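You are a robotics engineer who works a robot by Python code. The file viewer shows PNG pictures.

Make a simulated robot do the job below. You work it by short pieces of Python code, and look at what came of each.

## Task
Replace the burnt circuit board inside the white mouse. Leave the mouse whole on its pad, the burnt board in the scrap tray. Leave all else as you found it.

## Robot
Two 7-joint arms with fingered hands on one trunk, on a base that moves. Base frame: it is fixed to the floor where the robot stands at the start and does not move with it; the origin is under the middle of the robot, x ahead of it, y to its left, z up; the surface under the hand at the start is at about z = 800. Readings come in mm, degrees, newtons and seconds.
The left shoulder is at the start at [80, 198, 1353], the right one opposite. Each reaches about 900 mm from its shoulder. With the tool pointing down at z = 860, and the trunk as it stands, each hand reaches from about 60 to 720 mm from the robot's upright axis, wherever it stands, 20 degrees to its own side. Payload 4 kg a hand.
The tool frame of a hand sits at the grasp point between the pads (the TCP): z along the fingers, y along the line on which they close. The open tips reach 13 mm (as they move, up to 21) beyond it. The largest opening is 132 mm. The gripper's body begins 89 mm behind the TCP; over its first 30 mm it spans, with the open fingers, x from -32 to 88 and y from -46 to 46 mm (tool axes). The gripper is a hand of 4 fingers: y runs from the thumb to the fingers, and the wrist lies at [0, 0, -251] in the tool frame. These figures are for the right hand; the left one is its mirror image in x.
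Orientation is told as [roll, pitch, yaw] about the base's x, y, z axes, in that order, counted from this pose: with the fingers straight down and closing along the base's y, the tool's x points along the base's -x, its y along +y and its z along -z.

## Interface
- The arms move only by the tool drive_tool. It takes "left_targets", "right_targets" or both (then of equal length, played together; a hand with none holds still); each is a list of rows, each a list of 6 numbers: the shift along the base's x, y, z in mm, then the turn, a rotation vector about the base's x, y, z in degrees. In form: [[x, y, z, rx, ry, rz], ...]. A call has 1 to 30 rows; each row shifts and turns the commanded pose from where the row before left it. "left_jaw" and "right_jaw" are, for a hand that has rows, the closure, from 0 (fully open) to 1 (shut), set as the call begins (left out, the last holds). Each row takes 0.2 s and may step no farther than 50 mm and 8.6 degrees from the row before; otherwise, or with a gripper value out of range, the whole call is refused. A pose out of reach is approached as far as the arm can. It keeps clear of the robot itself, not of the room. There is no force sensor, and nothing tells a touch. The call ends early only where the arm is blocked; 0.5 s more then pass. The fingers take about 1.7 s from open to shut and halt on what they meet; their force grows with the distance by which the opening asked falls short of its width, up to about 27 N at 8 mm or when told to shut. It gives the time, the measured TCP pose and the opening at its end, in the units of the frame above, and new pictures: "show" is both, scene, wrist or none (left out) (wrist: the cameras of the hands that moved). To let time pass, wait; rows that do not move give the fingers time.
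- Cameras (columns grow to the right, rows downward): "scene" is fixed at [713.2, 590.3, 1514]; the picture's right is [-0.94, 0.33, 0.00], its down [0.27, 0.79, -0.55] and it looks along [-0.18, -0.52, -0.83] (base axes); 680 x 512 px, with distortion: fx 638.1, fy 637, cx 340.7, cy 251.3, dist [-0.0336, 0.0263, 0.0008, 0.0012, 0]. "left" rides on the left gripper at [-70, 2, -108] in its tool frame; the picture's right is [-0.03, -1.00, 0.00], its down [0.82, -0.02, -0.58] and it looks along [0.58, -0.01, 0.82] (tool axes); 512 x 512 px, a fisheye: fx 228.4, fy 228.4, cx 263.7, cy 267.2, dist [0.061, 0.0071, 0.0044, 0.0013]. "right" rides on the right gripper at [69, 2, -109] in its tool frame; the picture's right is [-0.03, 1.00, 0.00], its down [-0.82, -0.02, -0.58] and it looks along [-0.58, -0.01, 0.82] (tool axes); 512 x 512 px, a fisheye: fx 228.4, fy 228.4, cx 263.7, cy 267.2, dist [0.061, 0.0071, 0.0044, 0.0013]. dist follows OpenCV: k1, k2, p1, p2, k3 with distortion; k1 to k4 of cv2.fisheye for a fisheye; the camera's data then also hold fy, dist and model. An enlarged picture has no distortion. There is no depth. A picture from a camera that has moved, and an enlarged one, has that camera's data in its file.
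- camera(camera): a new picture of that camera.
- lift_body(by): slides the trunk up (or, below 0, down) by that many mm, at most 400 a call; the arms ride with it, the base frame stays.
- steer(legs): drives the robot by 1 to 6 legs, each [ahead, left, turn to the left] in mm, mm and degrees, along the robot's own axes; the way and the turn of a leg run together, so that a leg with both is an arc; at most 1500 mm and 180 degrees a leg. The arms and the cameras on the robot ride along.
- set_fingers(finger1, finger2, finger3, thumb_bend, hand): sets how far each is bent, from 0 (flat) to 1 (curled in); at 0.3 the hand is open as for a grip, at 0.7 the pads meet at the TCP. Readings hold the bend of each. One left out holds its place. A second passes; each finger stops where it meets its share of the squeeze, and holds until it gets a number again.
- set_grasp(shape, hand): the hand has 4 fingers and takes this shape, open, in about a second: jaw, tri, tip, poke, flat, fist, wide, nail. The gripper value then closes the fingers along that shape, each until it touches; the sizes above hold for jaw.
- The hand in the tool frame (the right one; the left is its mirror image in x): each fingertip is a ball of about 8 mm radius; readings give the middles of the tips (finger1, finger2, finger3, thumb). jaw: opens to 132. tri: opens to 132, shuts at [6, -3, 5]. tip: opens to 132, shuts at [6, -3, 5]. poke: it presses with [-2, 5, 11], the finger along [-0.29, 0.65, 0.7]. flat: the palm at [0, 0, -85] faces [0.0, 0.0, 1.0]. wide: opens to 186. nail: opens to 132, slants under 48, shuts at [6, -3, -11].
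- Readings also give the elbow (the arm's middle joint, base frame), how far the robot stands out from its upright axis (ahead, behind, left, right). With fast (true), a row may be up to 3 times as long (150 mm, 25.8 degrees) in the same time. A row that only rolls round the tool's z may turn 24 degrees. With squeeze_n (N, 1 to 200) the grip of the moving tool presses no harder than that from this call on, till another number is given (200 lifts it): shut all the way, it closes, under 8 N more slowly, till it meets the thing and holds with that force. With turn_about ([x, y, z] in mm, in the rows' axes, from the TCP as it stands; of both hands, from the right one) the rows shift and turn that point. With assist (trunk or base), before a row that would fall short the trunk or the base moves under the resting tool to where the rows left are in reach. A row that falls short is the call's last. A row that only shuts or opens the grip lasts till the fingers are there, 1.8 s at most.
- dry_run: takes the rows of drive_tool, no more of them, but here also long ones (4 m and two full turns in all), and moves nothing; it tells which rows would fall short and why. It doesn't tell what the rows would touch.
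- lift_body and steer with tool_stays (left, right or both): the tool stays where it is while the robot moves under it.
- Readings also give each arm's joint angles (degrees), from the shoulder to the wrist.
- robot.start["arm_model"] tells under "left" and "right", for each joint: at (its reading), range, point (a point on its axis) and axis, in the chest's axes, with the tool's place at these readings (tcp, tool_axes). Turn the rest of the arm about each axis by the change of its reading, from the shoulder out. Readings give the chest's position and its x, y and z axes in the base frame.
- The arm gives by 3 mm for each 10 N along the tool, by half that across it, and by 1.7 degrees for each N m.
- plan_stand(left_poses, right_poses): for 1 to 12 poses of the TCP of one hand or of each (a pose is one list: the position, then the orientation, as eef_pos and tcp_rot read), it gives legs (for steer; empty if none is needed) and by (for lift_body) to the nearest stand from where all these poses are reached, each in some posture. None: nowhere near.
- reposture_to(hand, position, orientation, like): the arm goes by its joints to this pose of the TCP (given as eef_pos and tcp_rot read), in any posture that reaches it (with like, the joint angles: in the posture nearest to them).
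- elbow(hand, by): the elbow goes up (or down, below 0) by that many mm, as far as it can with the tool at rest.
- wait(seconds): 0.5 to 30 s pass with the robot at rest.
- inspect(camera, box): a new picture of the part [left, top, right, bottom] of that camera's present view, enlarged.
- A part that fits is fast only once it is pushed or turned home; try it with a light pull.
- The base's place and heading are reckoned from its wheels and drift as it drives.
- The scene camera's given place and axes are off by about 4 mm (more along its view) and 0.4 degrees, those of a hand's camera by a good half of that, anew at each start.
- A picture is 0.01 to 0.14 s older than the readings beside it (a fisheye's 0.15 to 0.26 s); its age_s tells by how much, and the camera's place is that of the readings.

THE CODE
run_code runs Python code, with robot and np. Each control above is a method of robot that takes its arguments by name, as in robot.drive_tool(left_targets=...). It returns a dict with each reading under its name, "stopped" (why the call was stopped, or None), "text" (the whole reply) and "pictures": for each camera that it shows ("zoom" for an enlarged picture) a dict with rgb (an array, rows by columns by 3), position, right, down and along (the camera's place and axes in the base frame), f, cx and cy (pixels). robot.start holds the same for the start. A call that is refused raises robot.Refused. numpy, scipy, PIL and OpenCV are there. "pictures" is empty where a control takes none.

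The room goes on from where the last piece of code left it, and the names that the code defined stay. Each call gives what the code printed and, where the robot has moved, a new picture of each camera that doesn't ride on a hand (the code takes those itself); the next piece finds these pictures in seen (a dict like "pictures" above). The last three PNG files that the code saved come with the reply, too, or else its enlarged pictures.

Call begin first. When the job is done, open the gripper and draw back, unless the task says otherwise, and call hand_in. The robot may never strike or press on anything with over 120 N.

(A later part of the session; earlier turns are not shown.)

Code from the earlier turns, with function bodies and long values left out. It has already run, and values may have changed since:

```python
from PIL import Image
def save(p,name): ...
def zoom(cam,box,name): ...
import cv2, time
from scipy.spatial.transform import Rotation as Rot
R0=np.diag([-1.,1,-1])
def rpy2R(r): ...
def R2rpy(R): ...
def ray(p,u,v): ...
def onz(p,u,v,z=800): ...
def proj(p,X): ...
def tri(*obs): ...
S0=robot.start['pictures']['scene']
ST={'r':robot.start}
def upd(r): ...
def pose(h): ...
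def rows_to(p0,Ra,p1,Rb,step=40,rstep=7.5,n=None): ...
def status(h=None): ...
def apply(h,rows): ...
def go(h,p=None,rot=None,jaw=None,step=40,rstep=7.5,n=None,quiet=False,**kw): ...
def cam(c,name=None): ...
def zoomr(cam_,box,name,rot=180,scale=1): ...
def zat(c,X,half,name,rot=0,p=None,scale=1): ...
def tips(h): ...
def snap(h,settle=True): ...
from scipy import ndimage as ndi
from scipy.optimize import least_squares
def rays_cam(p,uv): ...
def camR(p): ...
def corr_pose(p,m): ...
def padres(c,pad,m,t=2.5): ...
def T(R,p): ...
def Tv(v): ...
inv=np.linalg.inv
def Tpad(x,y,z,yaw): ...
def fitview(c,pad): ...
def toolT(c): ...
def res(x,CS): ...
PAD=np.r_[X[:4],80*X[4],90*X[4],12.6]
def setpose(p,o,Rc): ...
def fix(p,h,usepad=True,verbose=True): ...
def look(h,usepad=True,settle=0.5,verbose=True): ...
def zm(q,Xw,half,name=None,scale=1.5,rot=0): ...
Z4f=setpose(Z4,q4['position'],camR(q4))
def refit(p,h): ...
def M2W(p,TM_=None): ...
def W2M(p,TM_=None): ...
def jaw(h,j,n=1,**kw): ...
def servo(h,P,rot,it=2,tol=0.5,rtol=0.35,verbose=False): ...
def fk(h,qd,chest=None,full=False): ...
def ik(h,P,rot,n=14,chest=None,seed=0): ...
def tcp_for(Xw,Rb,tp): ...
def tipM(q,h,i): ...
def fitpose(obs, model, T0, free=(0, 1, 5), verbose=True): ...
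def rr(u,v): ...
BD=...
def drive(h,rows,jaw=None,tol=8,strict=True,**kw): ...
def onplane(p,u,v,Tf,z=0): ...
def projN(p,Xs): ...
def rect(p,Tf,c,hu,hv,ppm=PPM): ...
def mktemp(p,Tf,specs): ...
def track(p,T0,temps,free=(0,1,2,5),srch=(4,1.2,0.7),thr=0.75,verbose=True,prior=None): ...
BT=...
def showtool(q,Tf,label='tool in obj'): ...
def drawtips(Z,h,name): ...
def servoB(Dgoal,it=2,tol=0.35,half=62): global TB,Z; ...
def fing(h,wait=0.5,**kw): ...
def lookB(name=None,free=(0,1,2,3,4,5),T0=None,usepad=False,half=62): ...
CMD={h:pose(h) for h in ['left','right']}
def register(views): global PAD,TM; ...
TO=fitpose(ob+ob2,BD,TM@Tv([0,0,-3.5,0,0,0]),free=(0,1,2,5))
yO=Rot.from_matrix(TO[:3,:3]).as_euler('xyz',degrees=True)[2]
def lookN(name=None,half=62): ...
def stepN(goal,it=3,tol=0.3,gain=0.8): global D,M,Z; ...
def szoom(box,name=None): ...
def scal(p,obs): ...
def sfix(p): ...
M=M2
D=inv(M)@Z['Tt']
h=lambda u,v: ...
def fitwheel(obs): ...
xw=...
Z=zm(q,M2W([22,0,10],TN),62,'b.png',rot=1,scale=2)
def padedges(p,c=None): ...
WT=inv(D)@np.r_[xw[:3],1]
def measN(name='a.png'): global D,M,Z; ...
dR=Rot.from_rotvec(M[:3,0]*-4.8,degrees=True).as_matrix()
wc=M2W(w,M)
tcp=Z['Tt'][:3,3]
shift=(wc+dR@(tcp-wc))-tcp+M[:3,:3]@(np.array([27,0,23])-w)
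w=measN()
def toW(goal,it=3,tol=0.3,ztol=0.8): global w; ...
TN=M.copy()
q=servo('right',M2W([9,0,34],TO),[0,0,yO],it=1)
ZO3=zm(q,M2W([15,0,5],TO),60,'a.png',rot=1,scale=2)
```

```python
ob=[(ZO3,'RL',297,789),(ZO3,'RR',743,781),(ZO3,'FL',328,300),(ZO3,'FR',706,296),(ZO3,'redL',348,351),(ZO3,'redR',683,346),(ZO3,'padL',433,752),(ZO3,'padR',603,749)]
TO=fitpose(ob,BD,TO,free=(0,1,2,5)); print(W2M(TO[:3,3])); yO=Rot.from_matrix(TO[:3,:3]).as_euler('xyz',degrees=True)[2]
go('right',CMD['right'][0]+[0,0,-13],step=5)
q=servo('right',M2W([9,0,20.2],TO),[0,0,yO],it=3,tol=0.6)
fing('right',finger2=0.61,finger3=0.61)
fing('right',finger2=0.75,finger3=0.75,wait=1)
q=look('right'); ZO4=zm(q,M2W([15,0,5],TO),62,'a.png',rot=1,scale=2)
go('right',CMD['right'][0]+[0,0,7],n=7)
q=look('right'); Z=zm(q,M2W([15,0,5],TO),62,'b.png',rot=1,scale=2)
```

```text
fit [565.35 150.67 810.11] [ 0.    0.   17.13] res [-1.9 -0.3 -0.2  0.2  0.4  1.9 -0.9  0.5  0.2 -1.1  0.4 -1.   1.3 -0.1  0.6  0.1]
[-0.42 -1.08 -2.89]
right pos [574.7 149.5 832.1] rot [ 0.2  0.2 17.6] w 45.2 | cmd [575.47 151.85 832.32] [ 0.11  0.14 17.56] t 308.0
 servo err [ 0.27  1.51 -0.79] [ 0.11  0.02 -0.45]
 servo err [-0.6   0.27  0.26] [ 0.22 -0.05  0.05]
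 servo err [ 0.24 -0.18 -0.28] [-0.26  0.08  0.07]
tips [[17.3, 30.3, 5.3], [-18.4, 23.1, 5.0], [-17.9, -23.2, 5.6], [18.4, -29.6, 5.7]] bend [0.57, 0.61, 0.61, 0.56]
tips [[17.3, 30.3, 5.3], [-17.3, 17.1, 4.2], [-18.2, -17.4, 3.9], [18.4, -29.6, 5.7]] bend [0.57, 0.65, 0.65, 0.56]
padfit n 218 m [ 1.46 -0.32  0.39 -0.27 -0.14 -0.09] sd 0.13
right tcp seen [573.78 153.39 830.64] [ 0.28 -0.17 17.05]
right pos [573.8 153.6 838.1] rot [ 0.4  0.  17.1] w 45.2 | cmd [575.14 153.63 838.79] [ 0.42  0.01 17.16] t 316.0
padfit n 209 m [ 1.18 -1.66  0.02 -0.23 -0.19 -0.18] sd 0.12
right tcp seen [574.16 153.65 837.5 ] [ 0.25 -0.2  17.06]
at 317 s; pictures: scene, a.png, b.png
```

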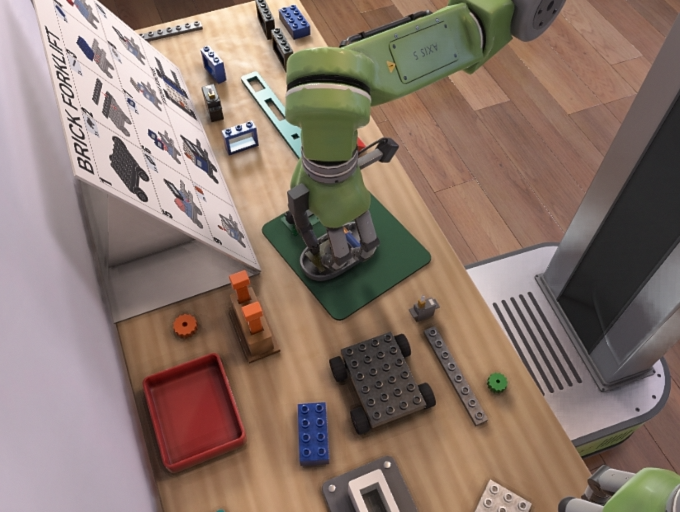

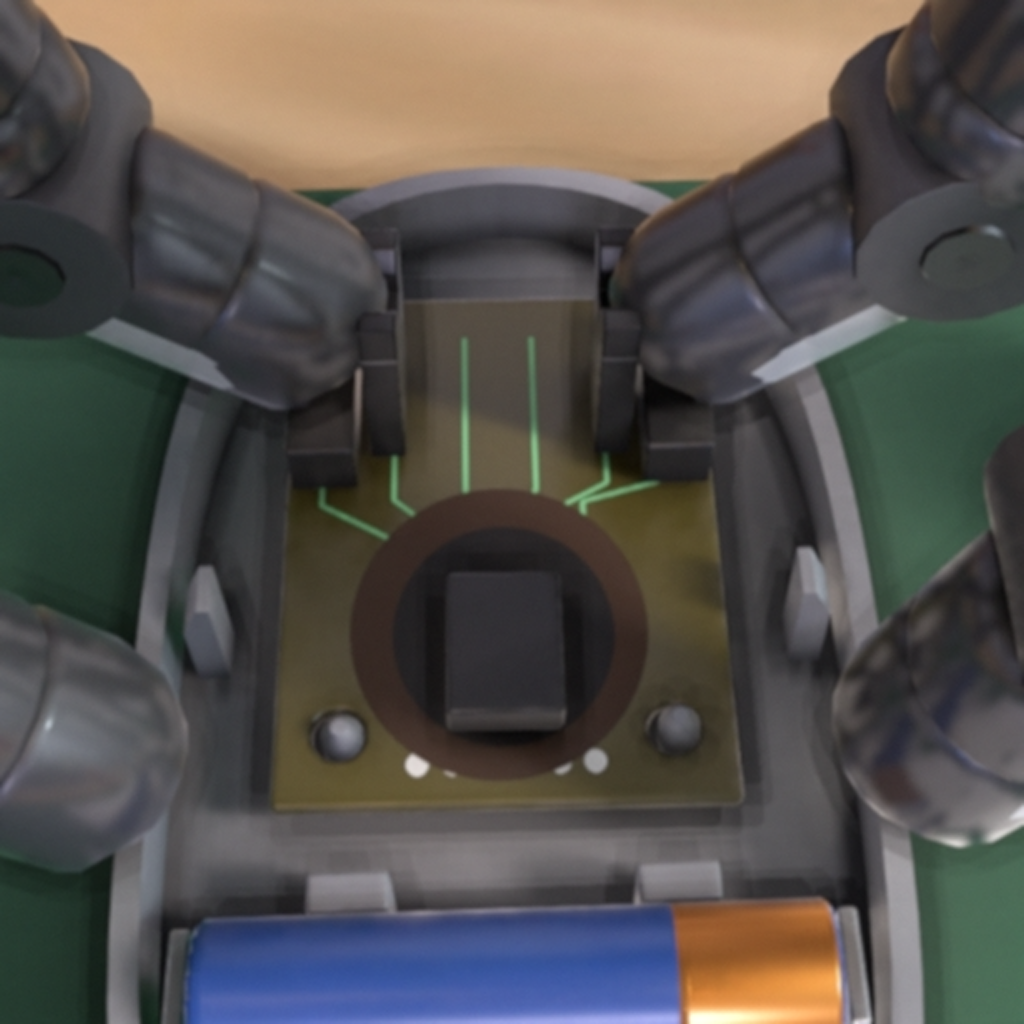

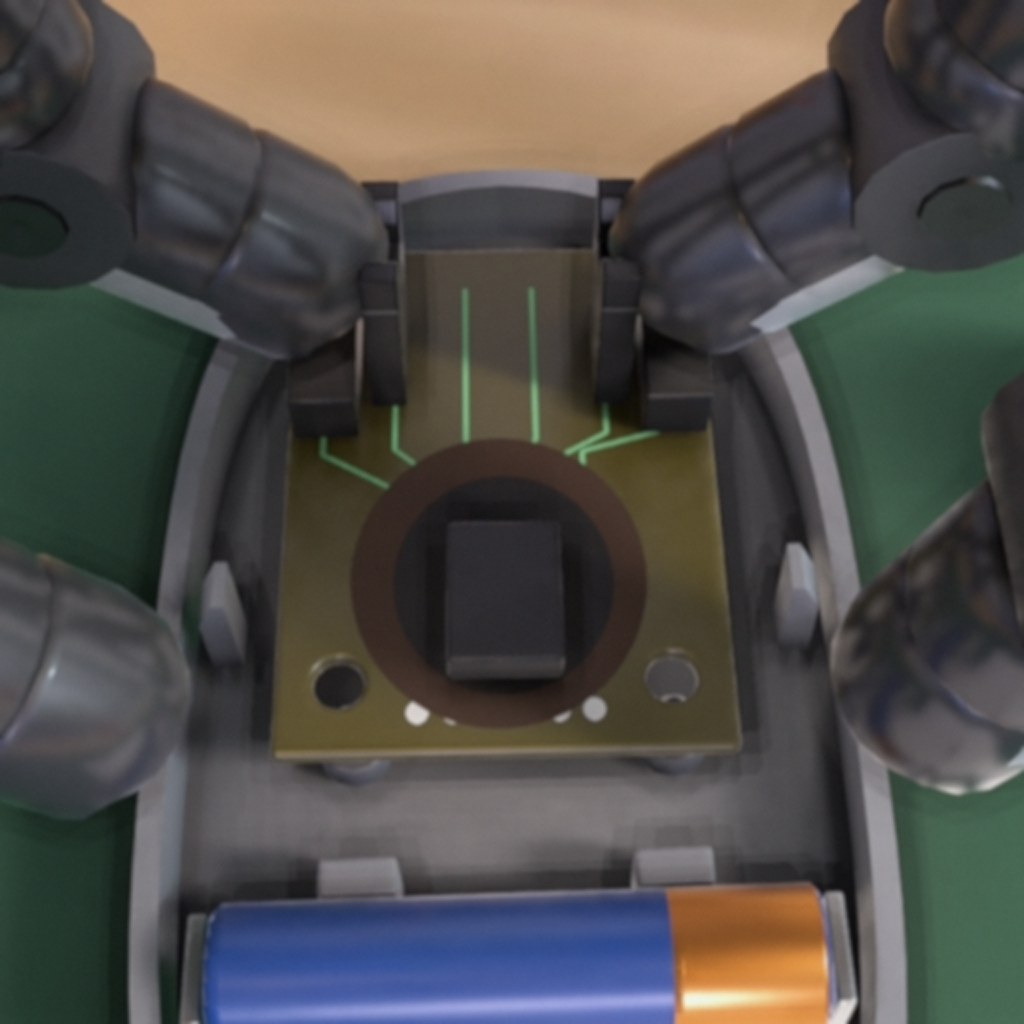

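```python
go('right',CMD['right'][0]+[0,0,40],step=10)
go('right',[560,200,960],[0,0,3],step=25)
print(ik('right',[785,305,825],[0,0,3],n=3,chest=[190,270,1355]))
r=upd(robot.steer(legs=[[95,100,0]])); CMD={h:pose(h) for h in ['left','right']}; status(); print(r['robot x, y, heading'],r['stopped'])
qa=look('right',usepad=False); Image.fromarray(qa['rgb']).rotate(180).resize((1024,1024),Image.BICUBIC).save('a.png')
```

```text
right pos [575.  153.1 879.3] rot [ 0.4  0.  17.1] w 45.2 | cmd [575.14 153.63 878.79] [ 0.42  0.01 17.16] t 317.7
right pos [558.3 197.9 956.8] rot [-0.2  0.   3.2] w 45.2 | cmd [560. 200. 960.] [0. 0. 3.] t 319.6
[array([-25.34,  48.84,  -0.33,  32.37, 150.55,  97.01,  81.75])]
left pos [583.8 695.2 948.7] rot [ 0.  -0.1 17.3] w 47.7 | cmd [583.8 695.2 948.7] [-0.  -0.1 17.3] t 321.6
right pos [659.  298.7 956.9] rot [-0.1  0.   3.2] w 45.2 | cmd [659.  298.7 956.9] [-0.1  0.   3.2] t 321.6
[196.7, 268.1, -1.0] None
right tcp seen [658.55 297.88 956.94] [0.08 0.16 2.93]
at 322 s; pictures: scene, a.png
```

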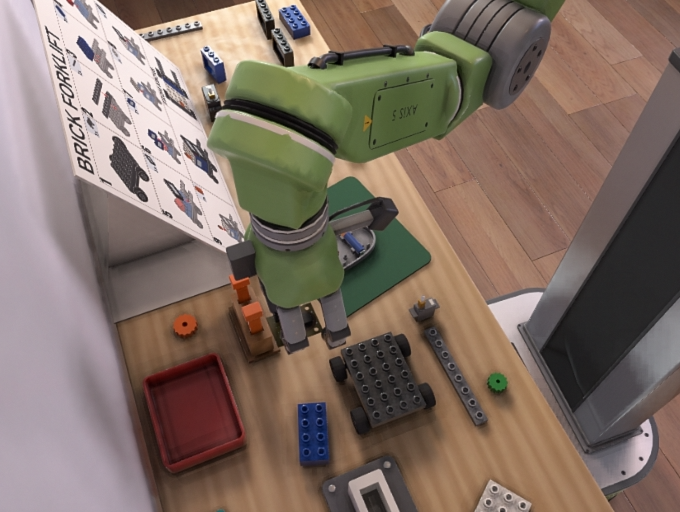

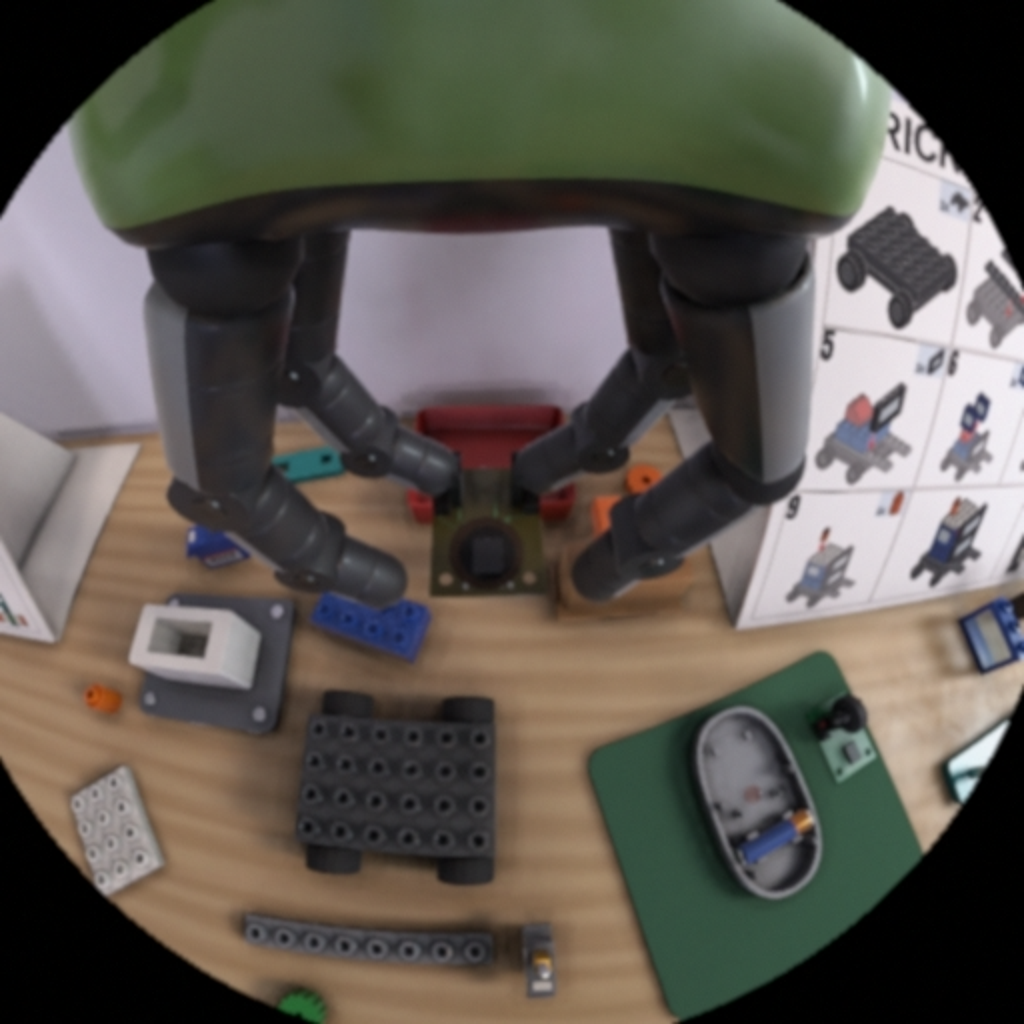

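```python
dT=register([(cam('right'),'right')]); TO=dT@TO; TN=dT@TN
def scene_fixed():
    p=dict(S0); p['E']=padedges(p); p['D']=rays_cam(p,p['E']); k=np.abs(padres(p,PAD,np.zeros(6)))<14; p['E']=p['E'][k];p['D']=p['D'][k]
    s=least_squares(lambda m:np.r_[padres(p,PAD,m),m[:3]/6,m[3:]/0.7],np.zeros(6),loss='cauchy',f_scale=1); print('scene',len(p['E']),s.x,np.median(np.abs(s.fun)))
    return setpose(p,*corr_pose(p,s.x))
SF=scene_fixed()
print(tri((SF,171,472),(qa,*rr(418,406))),tri((SF,143,379),(qa,*rr(563,406))))
for uv in [(143,379),(218,353),(246,438),(171,472)]: print(onz(SF,*uv,826))
print('orange',tri((SF,252,309),(qa,*rr(606,509))), tri((SF,252,309),(Z4f,511-55/1.5,511+25/1.5))[0] if False else '')
for z in [880,900]: print(onz(SF,252,309,z))
print('wall',onz(qa,*rr(300,423),799),onz(qa,*rr(650,408),799))
```

```text
right 111 [552.58 140.75 799.71  16.79] 0.17
PAD [552.58 140.75 798.28  16.79  79.64  89.59  12.6 ] TM [568.   154.55 813.  ]
scene 116 [-12.61   2.07  11.17  -0.52   0.79   0.54] 0.096382083766688
(array([830.66, 361.45, 823.98]), [4.07, 4.07]) (array([837.67, 250.44, 821.64]), [1.47, 1.47])
[836.4  254.11 826.  ]
[749.13 251.69 826.  ]
[745.1  357.58 826.  ]
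[827.97 365.69 826.  ]
orange (array([699.56, 246.95, 893.96]), [0.15, 0.15]) 
[698.96 239.44 880.  ]
[699.75 250.43 900.  ]
wall [841.06 465.93 799.  ] [863.77 169.68 799.  ]
at 322 s; pictures: none, as the robot has not moved
```

```python
go('right',[775,310,945],[0,0,3],step=20)
go('right',[778,310,870],step=15)
qa=look('right',usepad=False); Z=zm(qa,[790,307,815],100,'a.png',rot=1,scale=2); print(ST['r']['right_joint angles'])
```

```text
right pos [772.7 309.5 945.5] rot [0.  0.1 3. ] w 45.2 | cmd [775. 310. 945.] [0. 0. 3.] t 323.9
right pos [776.2 309.  871.1] rot [0.  0.1 3. ] w 45.2 | cmd [778. 310. 870.] [0. 0. 3.] t 325.6
right tcp seen [776.88 309.41 871.59] [0.11 0.04 2.97]
[-26.6, 39.6, 3.5, 53.0, 140.2, 118.1, 72.7]
at 326 s; pictures: scene, a.png
```

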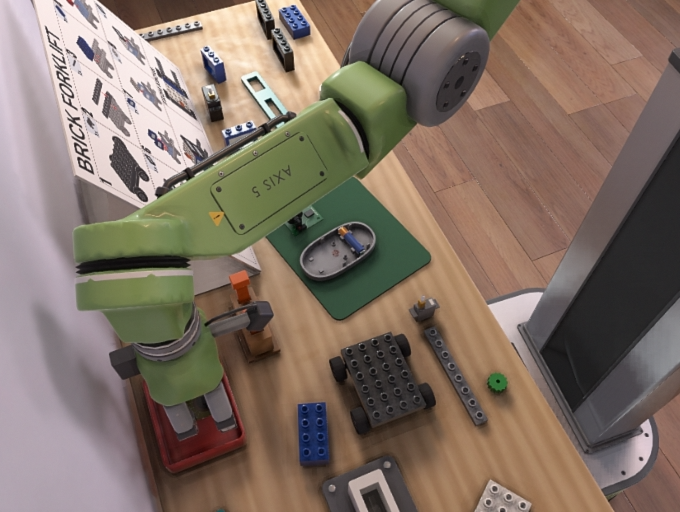

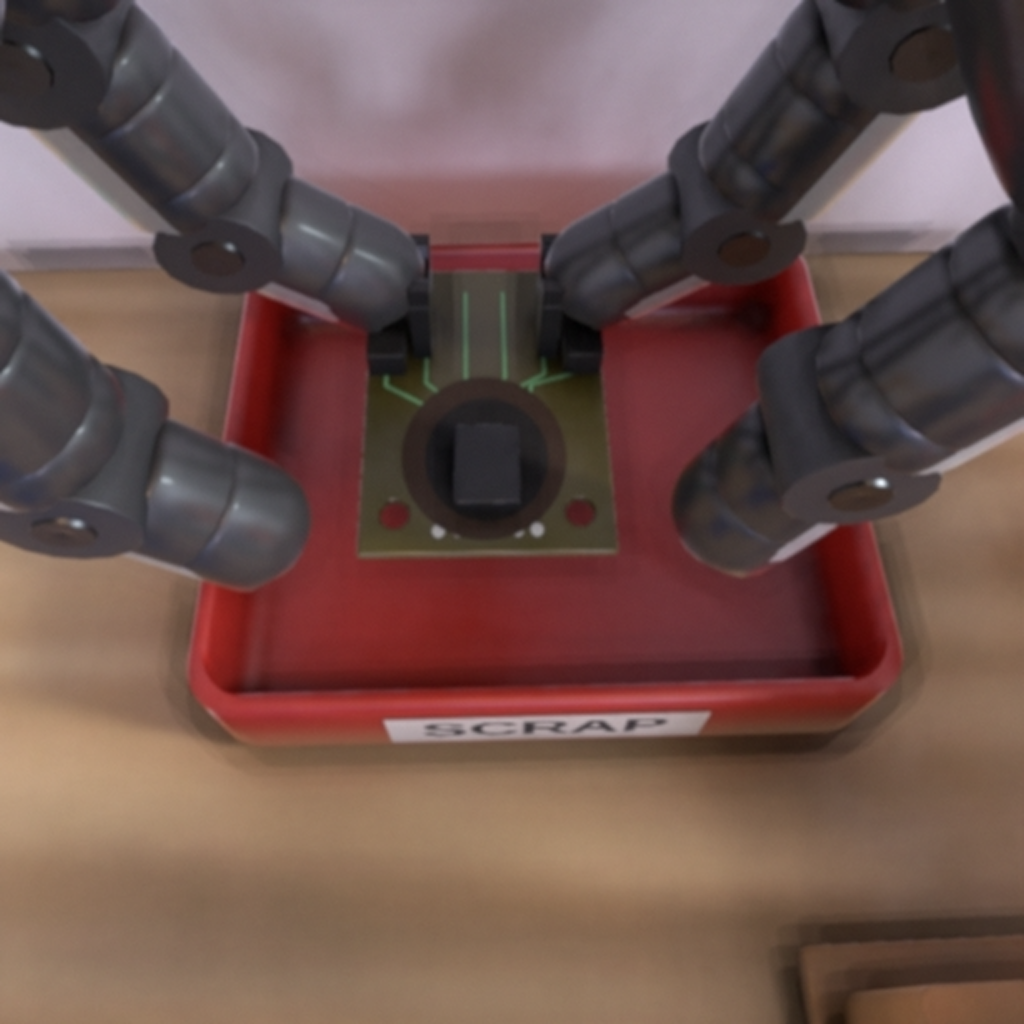

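```python
pts=[onz(Z,*uv,824) for uv in [(500,688),(490,256),(212,600),(878,590)]]; print(pts)
yc=(pts[2][1]+pts[3][1])/2; xc=(pts[0][0]+pts[1][0])/2; print(xc,yc)
off=CMD['right'][0]-qa['Tt'][:3,3]
go('right',np.array([xc-6,yc,845])+off,step=10)
go('right',np.array([xc-6,yc,828])+off,step=5)
for dz in [0,-2.5,-1.5]:
    if dz: go('right',CMD['right'][0]+[0,0,dz],n=2,quiet=True)
    qa=look('right',usepad=False,verbose=False); print(CMD['right'][0],qa['Tt'][:3,3],ST['r']['right_eef_pos'])
Z=zm(qa,[xc,yc,810],115,'a.png',rot=1,scale=2)
```

```text
[array([749.18, 307.52, 824.  ]), array([832.8 , 312.16, 824.  ]), array([761.56, 353.71, 824.  ]), array([765.89, 247.83, 824.  ])]
790.9893433854886 300.7707315033231
right pos [786.3 299.5 845. ] rot [0.  0.1 3. ] w 45.2 | cmd [786.11 301.36 843.41] [0. 0. 3.] t 327.9
right pos [786.4 300.  827.7] rot [0.  0.1 3. ] w 45.2 | cmd [786.11 301.36 826.41] [0. 0. 3.] t 329.2
[786.11 301.36 826.41] [785.63 300.59 826.79] [786.3, 300.2, 827.9]
[786.11 301.36 823.91] [786.76 300.08 825.28] [786.1, 300.3, 825.0]
[786.11 301.36 822.41] [785.51 301.44 824.11] [785.9, 301.5, 824.6]
at 333 s; pictures: scene, a.png
```

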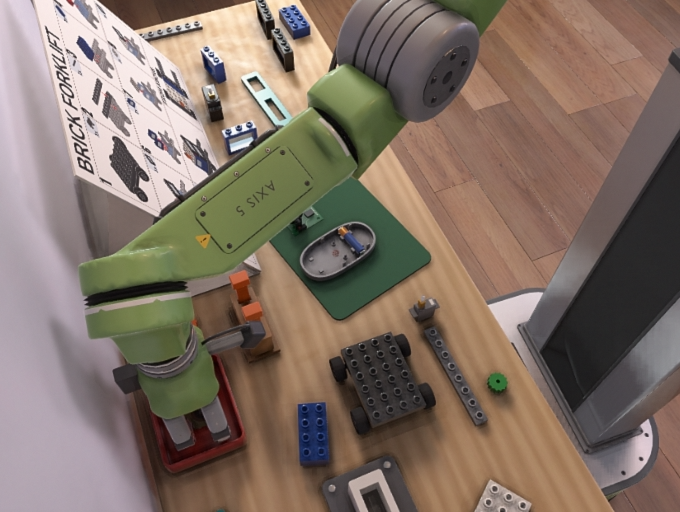

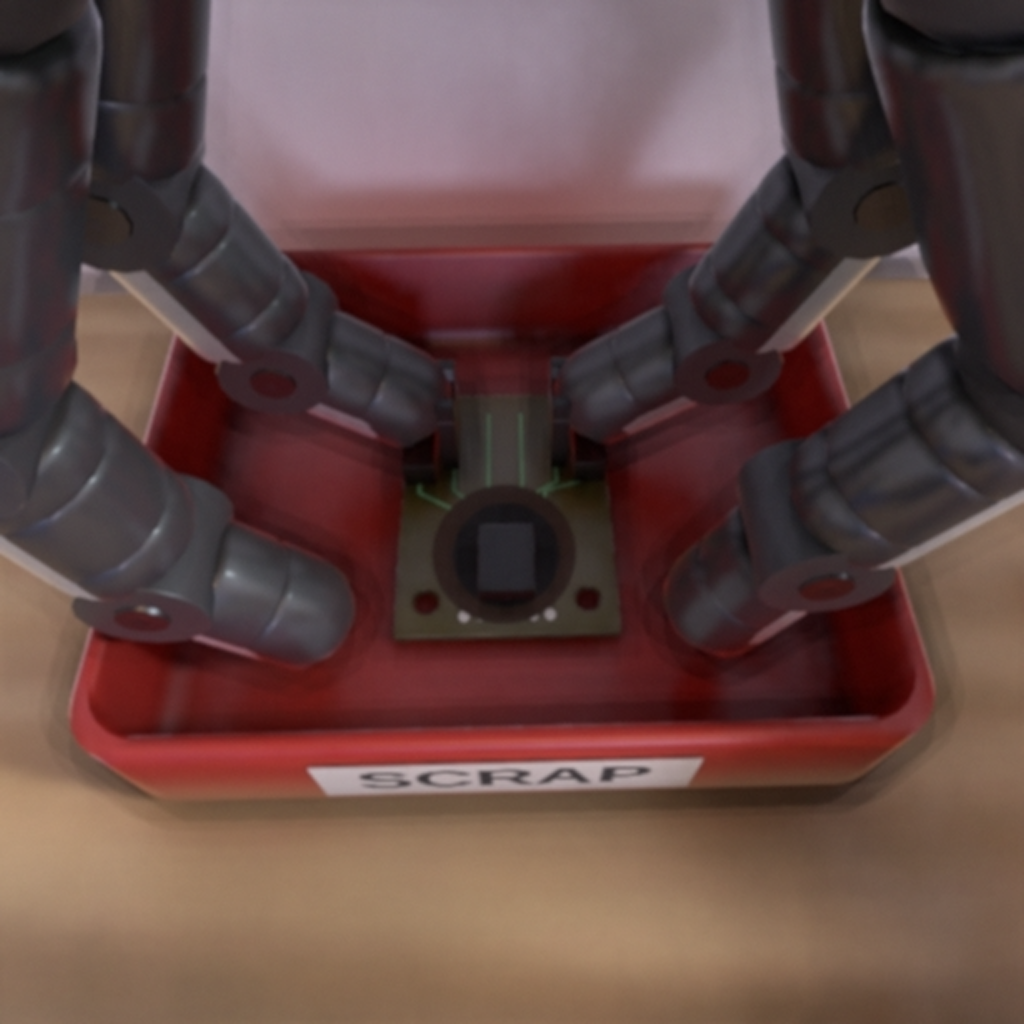

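```python
fing('right',finger2=0.6,finger3=0.6)
go('right',CMD['right'][0]+[0,0,30],step=8)
go('right',[775,310,950],step=20)
go('right',[640,290,955],[0,0,10],step=25)
r=upd(robot.steer(legs=[[-95,-100,0]])); CMD={h:pose(h) for h in ['left','right']}; status(); print(r['robot x, y, heading'],r['stopped'])
szoom([130,340,290,480],'a.png')
fing('right',finger2=0.57,finger3=0.57,wait=0)
views=[]
for P_,rot in [([550,140,905],[0,0,17]),([570,150,880],[0,10,35]),([545,140,875],[0,-10,5]),([580,152,865],[0,0,17])]:
    go('right',P_,rot,step=25); upd(robot.wait(seconds=0.5)); views.append((cam('right'),'right'))
dT=register(views); TO=dT@TO; TN=dT@TN
q=look('right'); ZE=zm(q,M2W([8,0,-3]),70,'b.png',rot=1,scale=2); ZE2=zm(q,M2W([-3,0,-3]),36,'c.png',rot=1,scale=2)
```

```text
tips [[17.3, 30.3, 5.3], [-18.2, 25.1, 5.3], [-17.5, -24.6, 5.2], [18.4, -29.6, 5.7]] bend [0.57, 0.6, 0.6, 0.56]
right pos [784.7 300.2 853.9] rot [0.1 0.  3. ] w 45.2 | cmd [786.11 301.36 852.41] [0. 0. 3.] t 335.6
right pos [775.  307.9 951.5] rot [ 0.1 -0.1  3. ] w 45.4 | cmd [775. 310. 950.] [0. 0. 3.] t 337.1
right pos [638.4 289.  955.6] rot [-0.2 -0.2  9.8] w 45.4 | cmd [640. 290. 955.] [ 0.  0. 10.] t 339.0
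left pos [485.7 591.2 950.3] rot [ 0.  -0.1 17.4] w 48.1 | cmd [485.7 591.2 950.3] [-0.  -0.1 17.4] t 341.0
right pos [541.7 186.8 956.1] rot [ 0.1  0.  10. ] w 45.4 | cmd [541.7 186.8 956.1] [ 0.1  0.  10. ] t 341.0
[100.9, 164.9, -1.1] None
tips [[17.3, 30.3, 5.3], [-18.1, 30.2, 5.1], [-17.6, -30.8, 5.5], [18.4, -29.6, 5.7]] bend [0.57, 0.56, 0.56, 0.56]
right pos [550.5 140.8 905.3] rot [ 0.  -0.1 16.8] w 45.4 | cmd [550. 140. 905.] [ 0.  0. 17.] t 343.4
right pos [570.8 150.9 879.1] rot [ 0.3 10.1 35.1] w 45.4 | cmd [570. 150. 880.] [-0. 10. 35.] t 344.9
right pos [545.1 140.6 875.7] rot [ -0.2 -10.2   5.3] w 45.4 | cmd [545. 140. 875.] [  0. -10.   5.] t 347.0
right pos [579.7 153.8 864.3] rot [-0.1  0.2 16.8] w 45.4 | cmd [580. 152. 865.] [ 0.  0. 17.] t 348.6
right 241 [551.1  136.23 799.03  17.03] 0.19
right 185 [550.1  136.52 799.03  16.97] 0.1
right 244 [551.55 136.37 798.63  16.95] 0.17
right 238 [551.72 136.84 798.2   16.98] 0.14
PAD [551.12 136.49 798.28  16.98  79.64  89.59  12.6 ] TM [566.49 150.35 813.  ]
padfit n 199 m [ 0.3  -1.81 -0.95 -0.46 -0.07 -0.09] sd 0.17
right tcp seen [580.58 153.47 864.96] [-0.28 -0.41 16.82]
at 350 s; pictures: scene, a.png, b.png, c.png
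```

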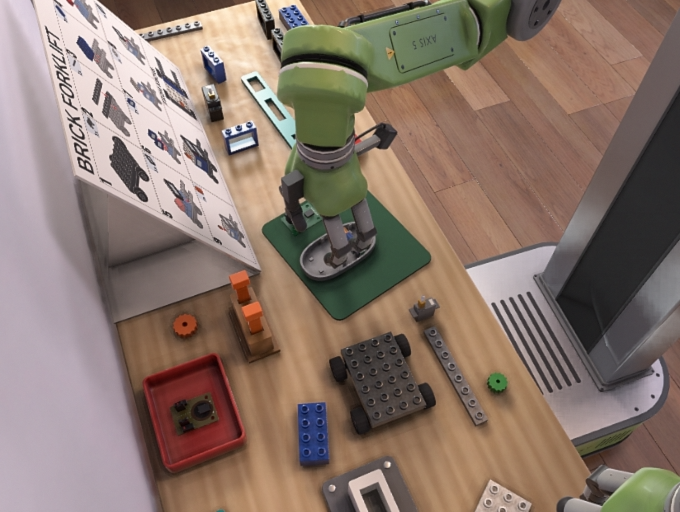

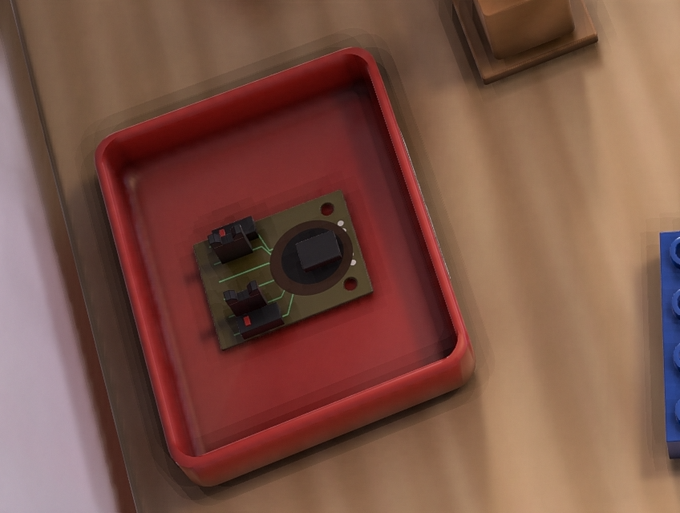

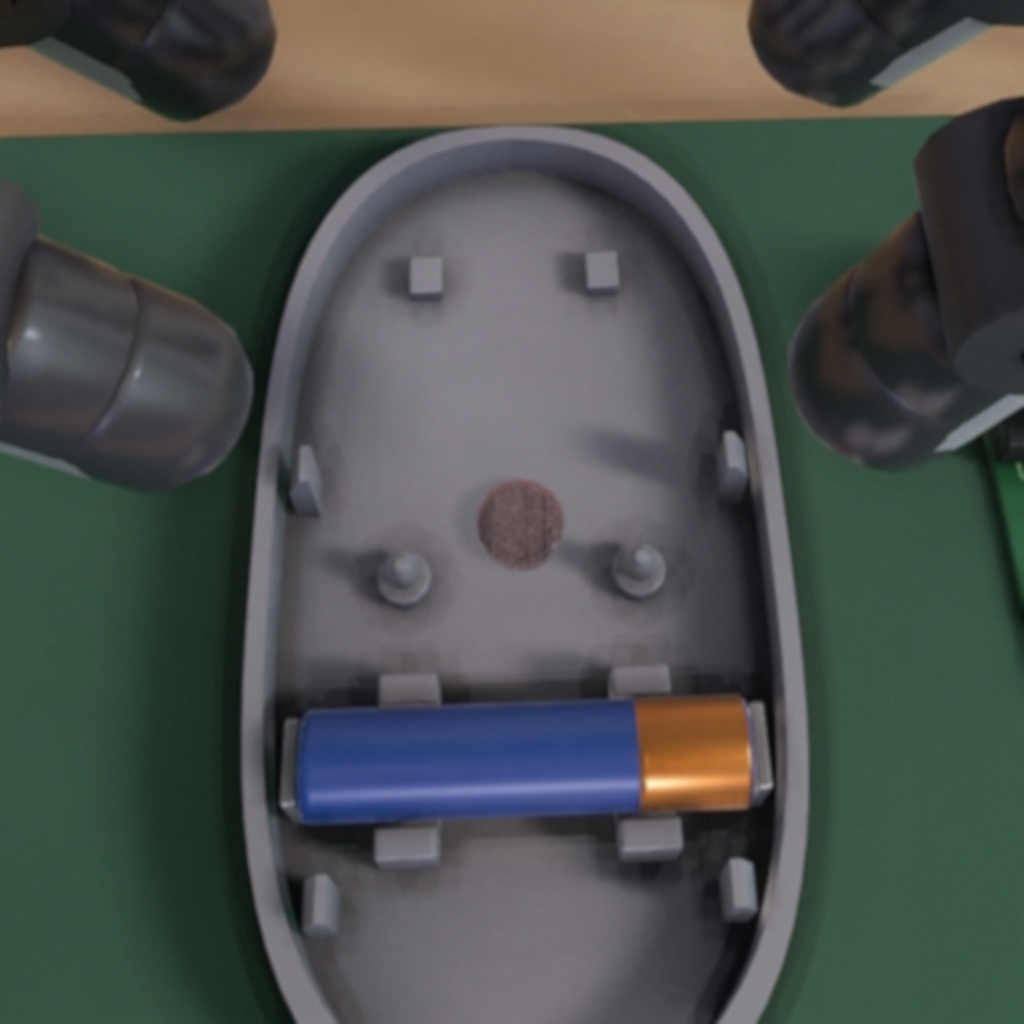

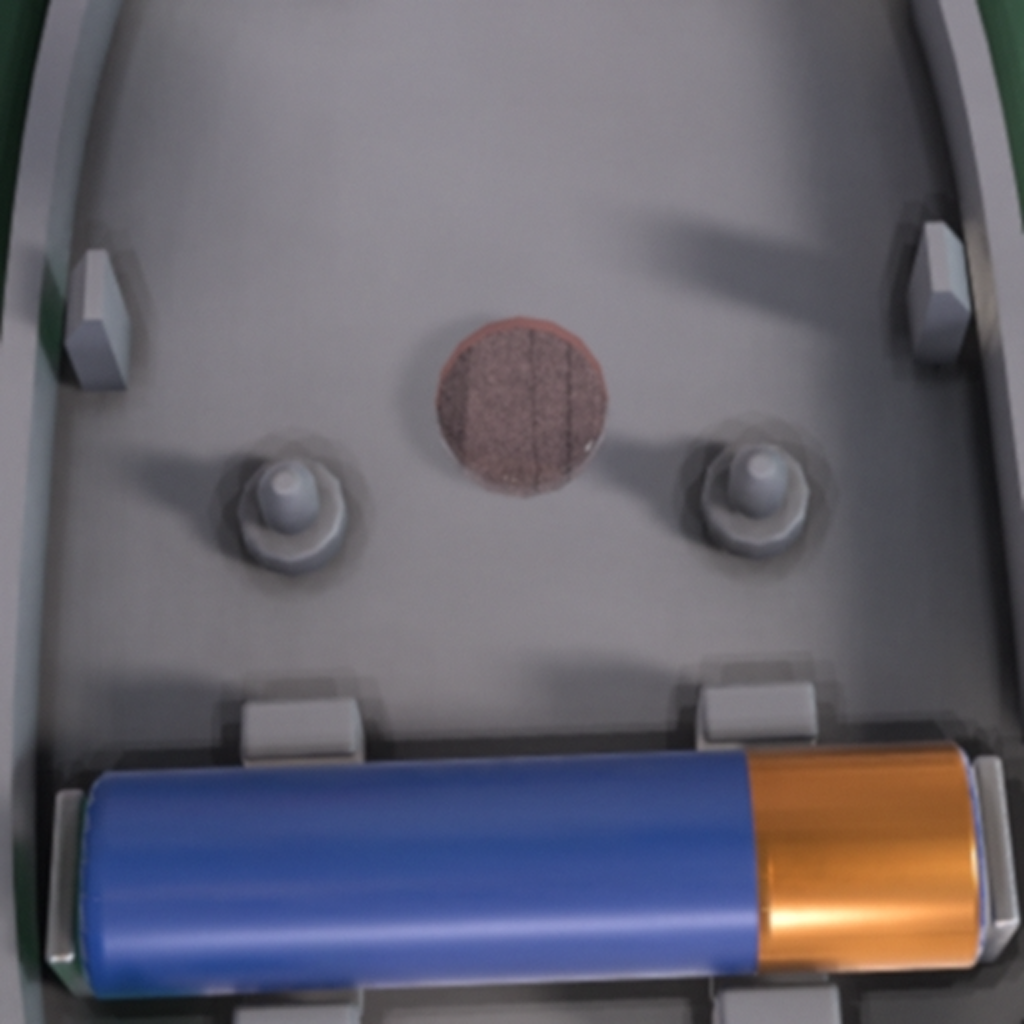

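```python
PS={'tL':[-3,12.97,3.2],'tR':[-3,-12.97,3.2],'sL':[-3,12.97,-1.6],'sR':[-3,-12.97,-1.6]}
TS=fitpose([(ZE2,'tL',286,481),(ZE2,'tR',761,466),(ZE2,'sL',292,510),(ZE2,'sR',755,494)],PS,TO,free=(0,1,2,5)); print(W2M(TS[:3,3]))
TS=fitpose([(ZE2,'tL',286,481),(ZE2,'tR',761,466),(ZE2,'sL',292,510),(ZE2,'sR',755,494)],PS,TO,free=(0,1,5)); print(W2M(TS[:3,3]))
print('rests',onplane(ZE,426,275,TS,-1.6),onplane(ZE,602,270,TS,-1.6))
print('rim',[onplane(ZE,*uv,TS,2.9) for uv in [(515,125),(241,730),(809,730),(263,430),(777,430),(340,200),(690,197)]])
sp=[]
for uv,z,hu,hv in [((409,688),3.3,2.6,4.6),((640,679),3.3,2.6,4.6),((406,846),3.3,3,4.6),((650,838),3.3,3,4.6),((305,468),6.6,3.5,2.6),((732,452),6.6,3.5,2.6),((318,898),6.6,4,2.8),((741,883),6.6,4,2.8),((638,752),7.6,6.5,3),((289,765),5,6.5,2.4),((761,750),5,6.5,2.4)]:
    c=onplane(ZE,*uv,TS,z); sp.append((c,hu,hv)); print(c)
ST_=mktemp(ZE,TS,sp)
track(ZE2,TS,ST_,srch=(1.5,.7))
yN=Rot.from_matrix(TN[:3,:3]).as_euler('xyz',degrees=True)[2]
go('right',M2W([9,0,60],TN),[0,0,yN],step=20)
go('right',M2W([9,0,40],TN),[0,0,yN],step=10)
def measB(name=None):
    global Z,TN,D
    q=look('right',verbose=False); Z=zm(q,M2W([15,0,5],TN),62,name,rot=1,scale=2); TN=track(Z,TN,BT,free=(0,1,2,5),srch=(2.5,0.8,0.6),thr=0.88); D=showtool(Z,TN)
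measB('a.png')
```

```text
fit [566.71 149.84 808.79] [ 0.    0.   17.33] res [-0.3  0.4 -0.7 -0.3  0.3 -0.4  0.7  0.3]
[ 0.06 -0.55 -4.21]
fit [566.3  149.71 810.11] [ 0.    0.   17.33] res [-2.3  0.2  1.3 -0.5 -1.5 -0.3  2.6  0.3]
[-0.37 -0.56 -2.89]
rests [34.27 10.89 -1.6 ] [ 34.25 -11.    -1.6 ]
rim [array([53.41, -0.65,  2.9 ]), array([-19.32,  28.42,   2.9 ]), array([-21.21, -28.53,   2.9 ]), array([12.56, 28.7 ,  2.9 ]), array([ 10.65, -29.32,   2.9 ]), array([42.76, 21.45,  2.9 ]), array([ 41.76, -22.3 ,   2.9 ])]
[-15.95  11.63   3.3 ]
[-15.85 -11.91   3.3 ]
[-30.44  11.62   3.3 ]
[-30.52 -11.82   3.3 ]
[ 6.43 23.11  6.6 ]
[  6.72 -23.41   6.6 ]
[-35.03  19.39   6.6 ]
[-35.1  -19.74   6.6 ]
[-23.68 -10.93   7.6 ]
[-23.19  23.07   5.  ]
[-23.35 -23.2    5.  ]
track n 6 rms 1.08 sc [0.96, 0.95, -0.03, 0.44, 0.97, 0.96, 0.0, 0.0, 0.98, 0.92, 0.55] -> [566.28 149.77 810.4 ] [ 0.   0.  17.3]
right pos [588.6  80.9 862. ] rot [-0.1  0.1 16.8] w 45.4 | cmd [587.73  79.19 863.4 ] [ 0.    0.   17.15] t 350.9
right pos [588.4  80.9 843. ] rot [-0.1  0.1 16.8] w 45.4 | cmd [587.73  79.19 843.4 ] [ 0.    0.   17.15] t 351.8
track n 12 rms 0.2 sc [1.0, 1.0, 1.0, 0.97, 0.95, 0.95, 0.97, 0.98, 0.98, 0.06, 0.97, 0.98, 0.98] -> [579.29  76.54 804.05] [ 0.    0.   17.36]
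tool in obj [10.81  1.54 39.49] [-0.41  0.11 -0.61]
at 352 s; pictures: scene, a.png
```

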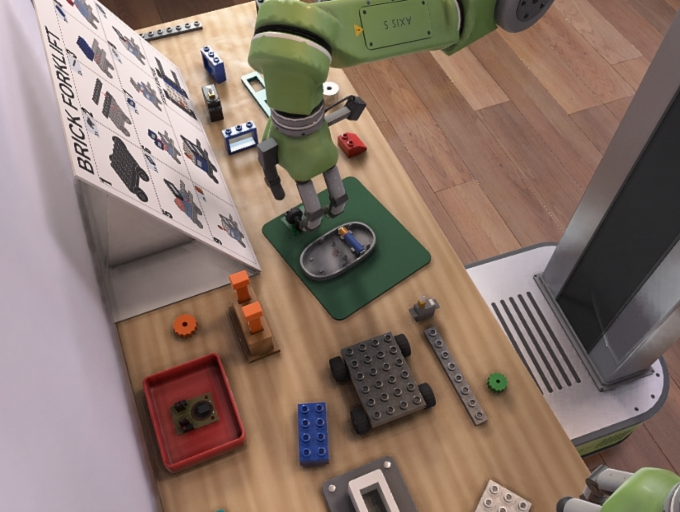

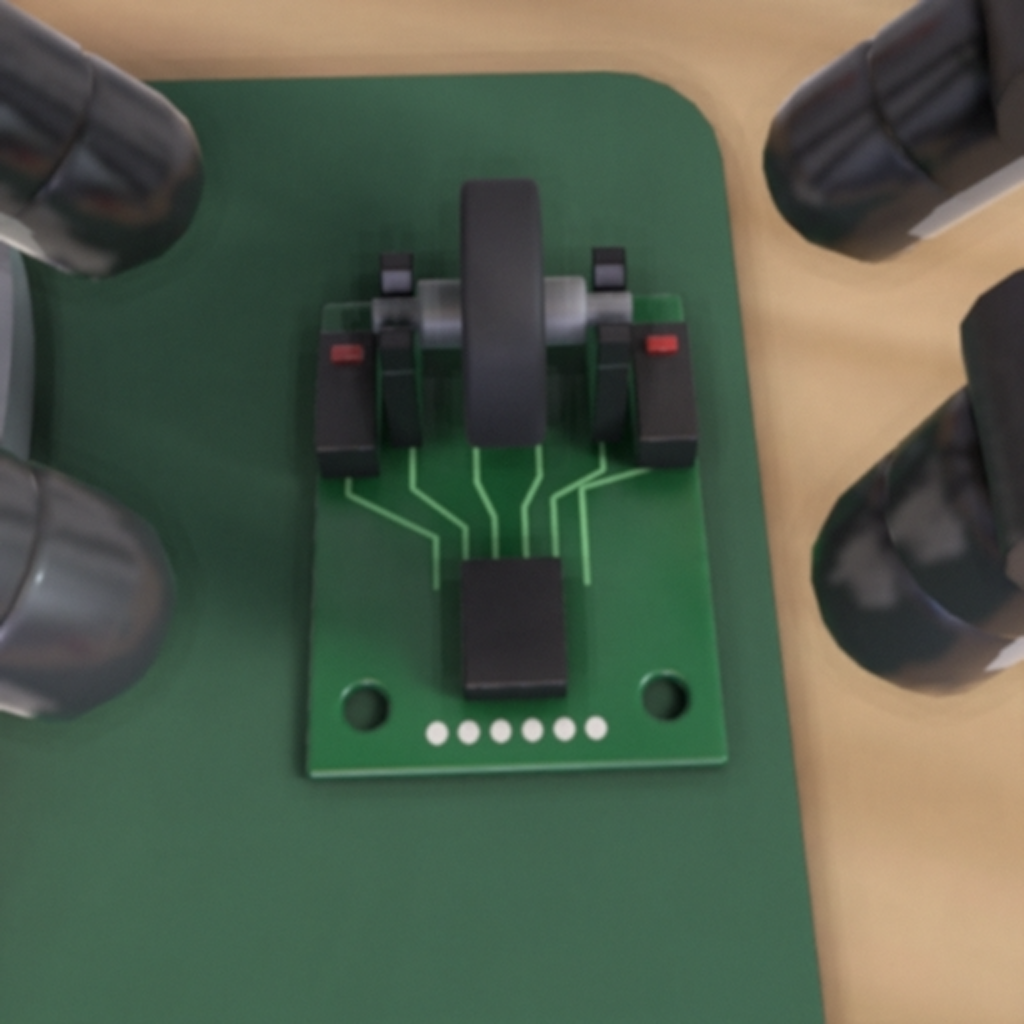

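```python
def toB(goal,it=3,tol=0.5):
    for i in range(it):
        G=TN@T(R0,goal); e=G[:3,3]-Z['Tt'][:3,3]; dR=G[:3,:3]@Z['Tt'][:3,:3].T
        if np.abs(np.array(goal)-D[:3,3]).max()<tol and Rot.from_matrix(dR).magnitude()<0.009: break
        go('right',CMD['right'][0]+e*(1 if i==0 else .8),dR@CMD['right'][1] if Rot.from_matrix(dR).magnitude()>0.006 else None,quiet=True,step=6); measB()
toB([8.5,0,26],it=1); toB([8.5,0,20.0],it=4)
fing('right',finger2=0.61,finger3=0.61)
fing('right',finger2=0.75,finger3=0.75,wait=1)
Z,M=lookB('a.png',T0=TN,usepad=True); DN=showtool(Z,M)
go('right',CMD['right'][0]+[0,0,10],n=4)
Z,M=lookB('b.png',T0=lambda q:q['Tt']@inv(DN),usepad=True); DN=showtool(Z,M)
szoom([275,180,345,235],'c.png');
```

```text
track n 12 rms 0.43 sc [0.96, 1.0, 0.99, 0.93, 0.94, 0.96, 0.96, 0.97, 0.99, 0.02, 0.95, 0.95, 0.95] -> [579.22  76.53 804.08] [ 0.    0.   17.35]
tool in obj [ 7.77 -1.02 26.19] [ 0.18 -0.07  0.4 ]
track n 12 rms 0.53 sc [0.96, 1.0, 0.99, 0.92, 0.91, 0.96, 0.94, 0.96, 0.98, -0.01, 0.96, 0.95, 0.93] -> [579.25  76.51 804.02] [ 0.    0.   17.39]
tool in obj [ 8.71  0.48 19.76] [-0.27  0.31 -0.11]
tips [[17.3, 30.3, 5.3], [-18.1, 23.0, 5.5], [-18.1, -22.1, 4.9], [18.4, -29.6, 5.7]] bend [0.57, 0.61, 0.61, 0.56]
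tips [[17.3, 30.3, 5.3], [-17.9, 19.6, 4.0], [-18.1, -18.9, 5.2], [18.4, -29.6, 5.7]] bend [0.57, 0.64, 0.64, 0.56]
track n 10 rms 0.45 sc [0.96, 1.0, 0.99, 0.97, 0.92, 0.95, 0.93, 0.96, 0.98, -0.01, 0.51, 0.36, 0.91] -> [579.11  77.02 804.21] [-0.65 -0.07 17.54]
tool in obj [ 8.78 -0.36 19.53] [ 0.4   0.39 -0.28]
right pos [585.6  78.8 833.4] rot [ 0.1  0.2 17.2] w 45.4 | cmd [586.38  78.22 833.72] [ 0.23 -0.04 17.36] t 360.3
track n 10 rms 0.53 sc [0.97, 1.0, 0.99, 0.96, 0.92, 0.95, 0.95, 0.96, 0.98, -0.05, 0.49, 0.43, 0.93] -> [578.45  77.3  814.09] [-0.62 -0.14 17.54]
tool in obj [ 8.82 -0.4  19.44] [ 0.39  0.41 -0.29]
at 361 s; pictures: scene, a.png, b.png, c.png
```

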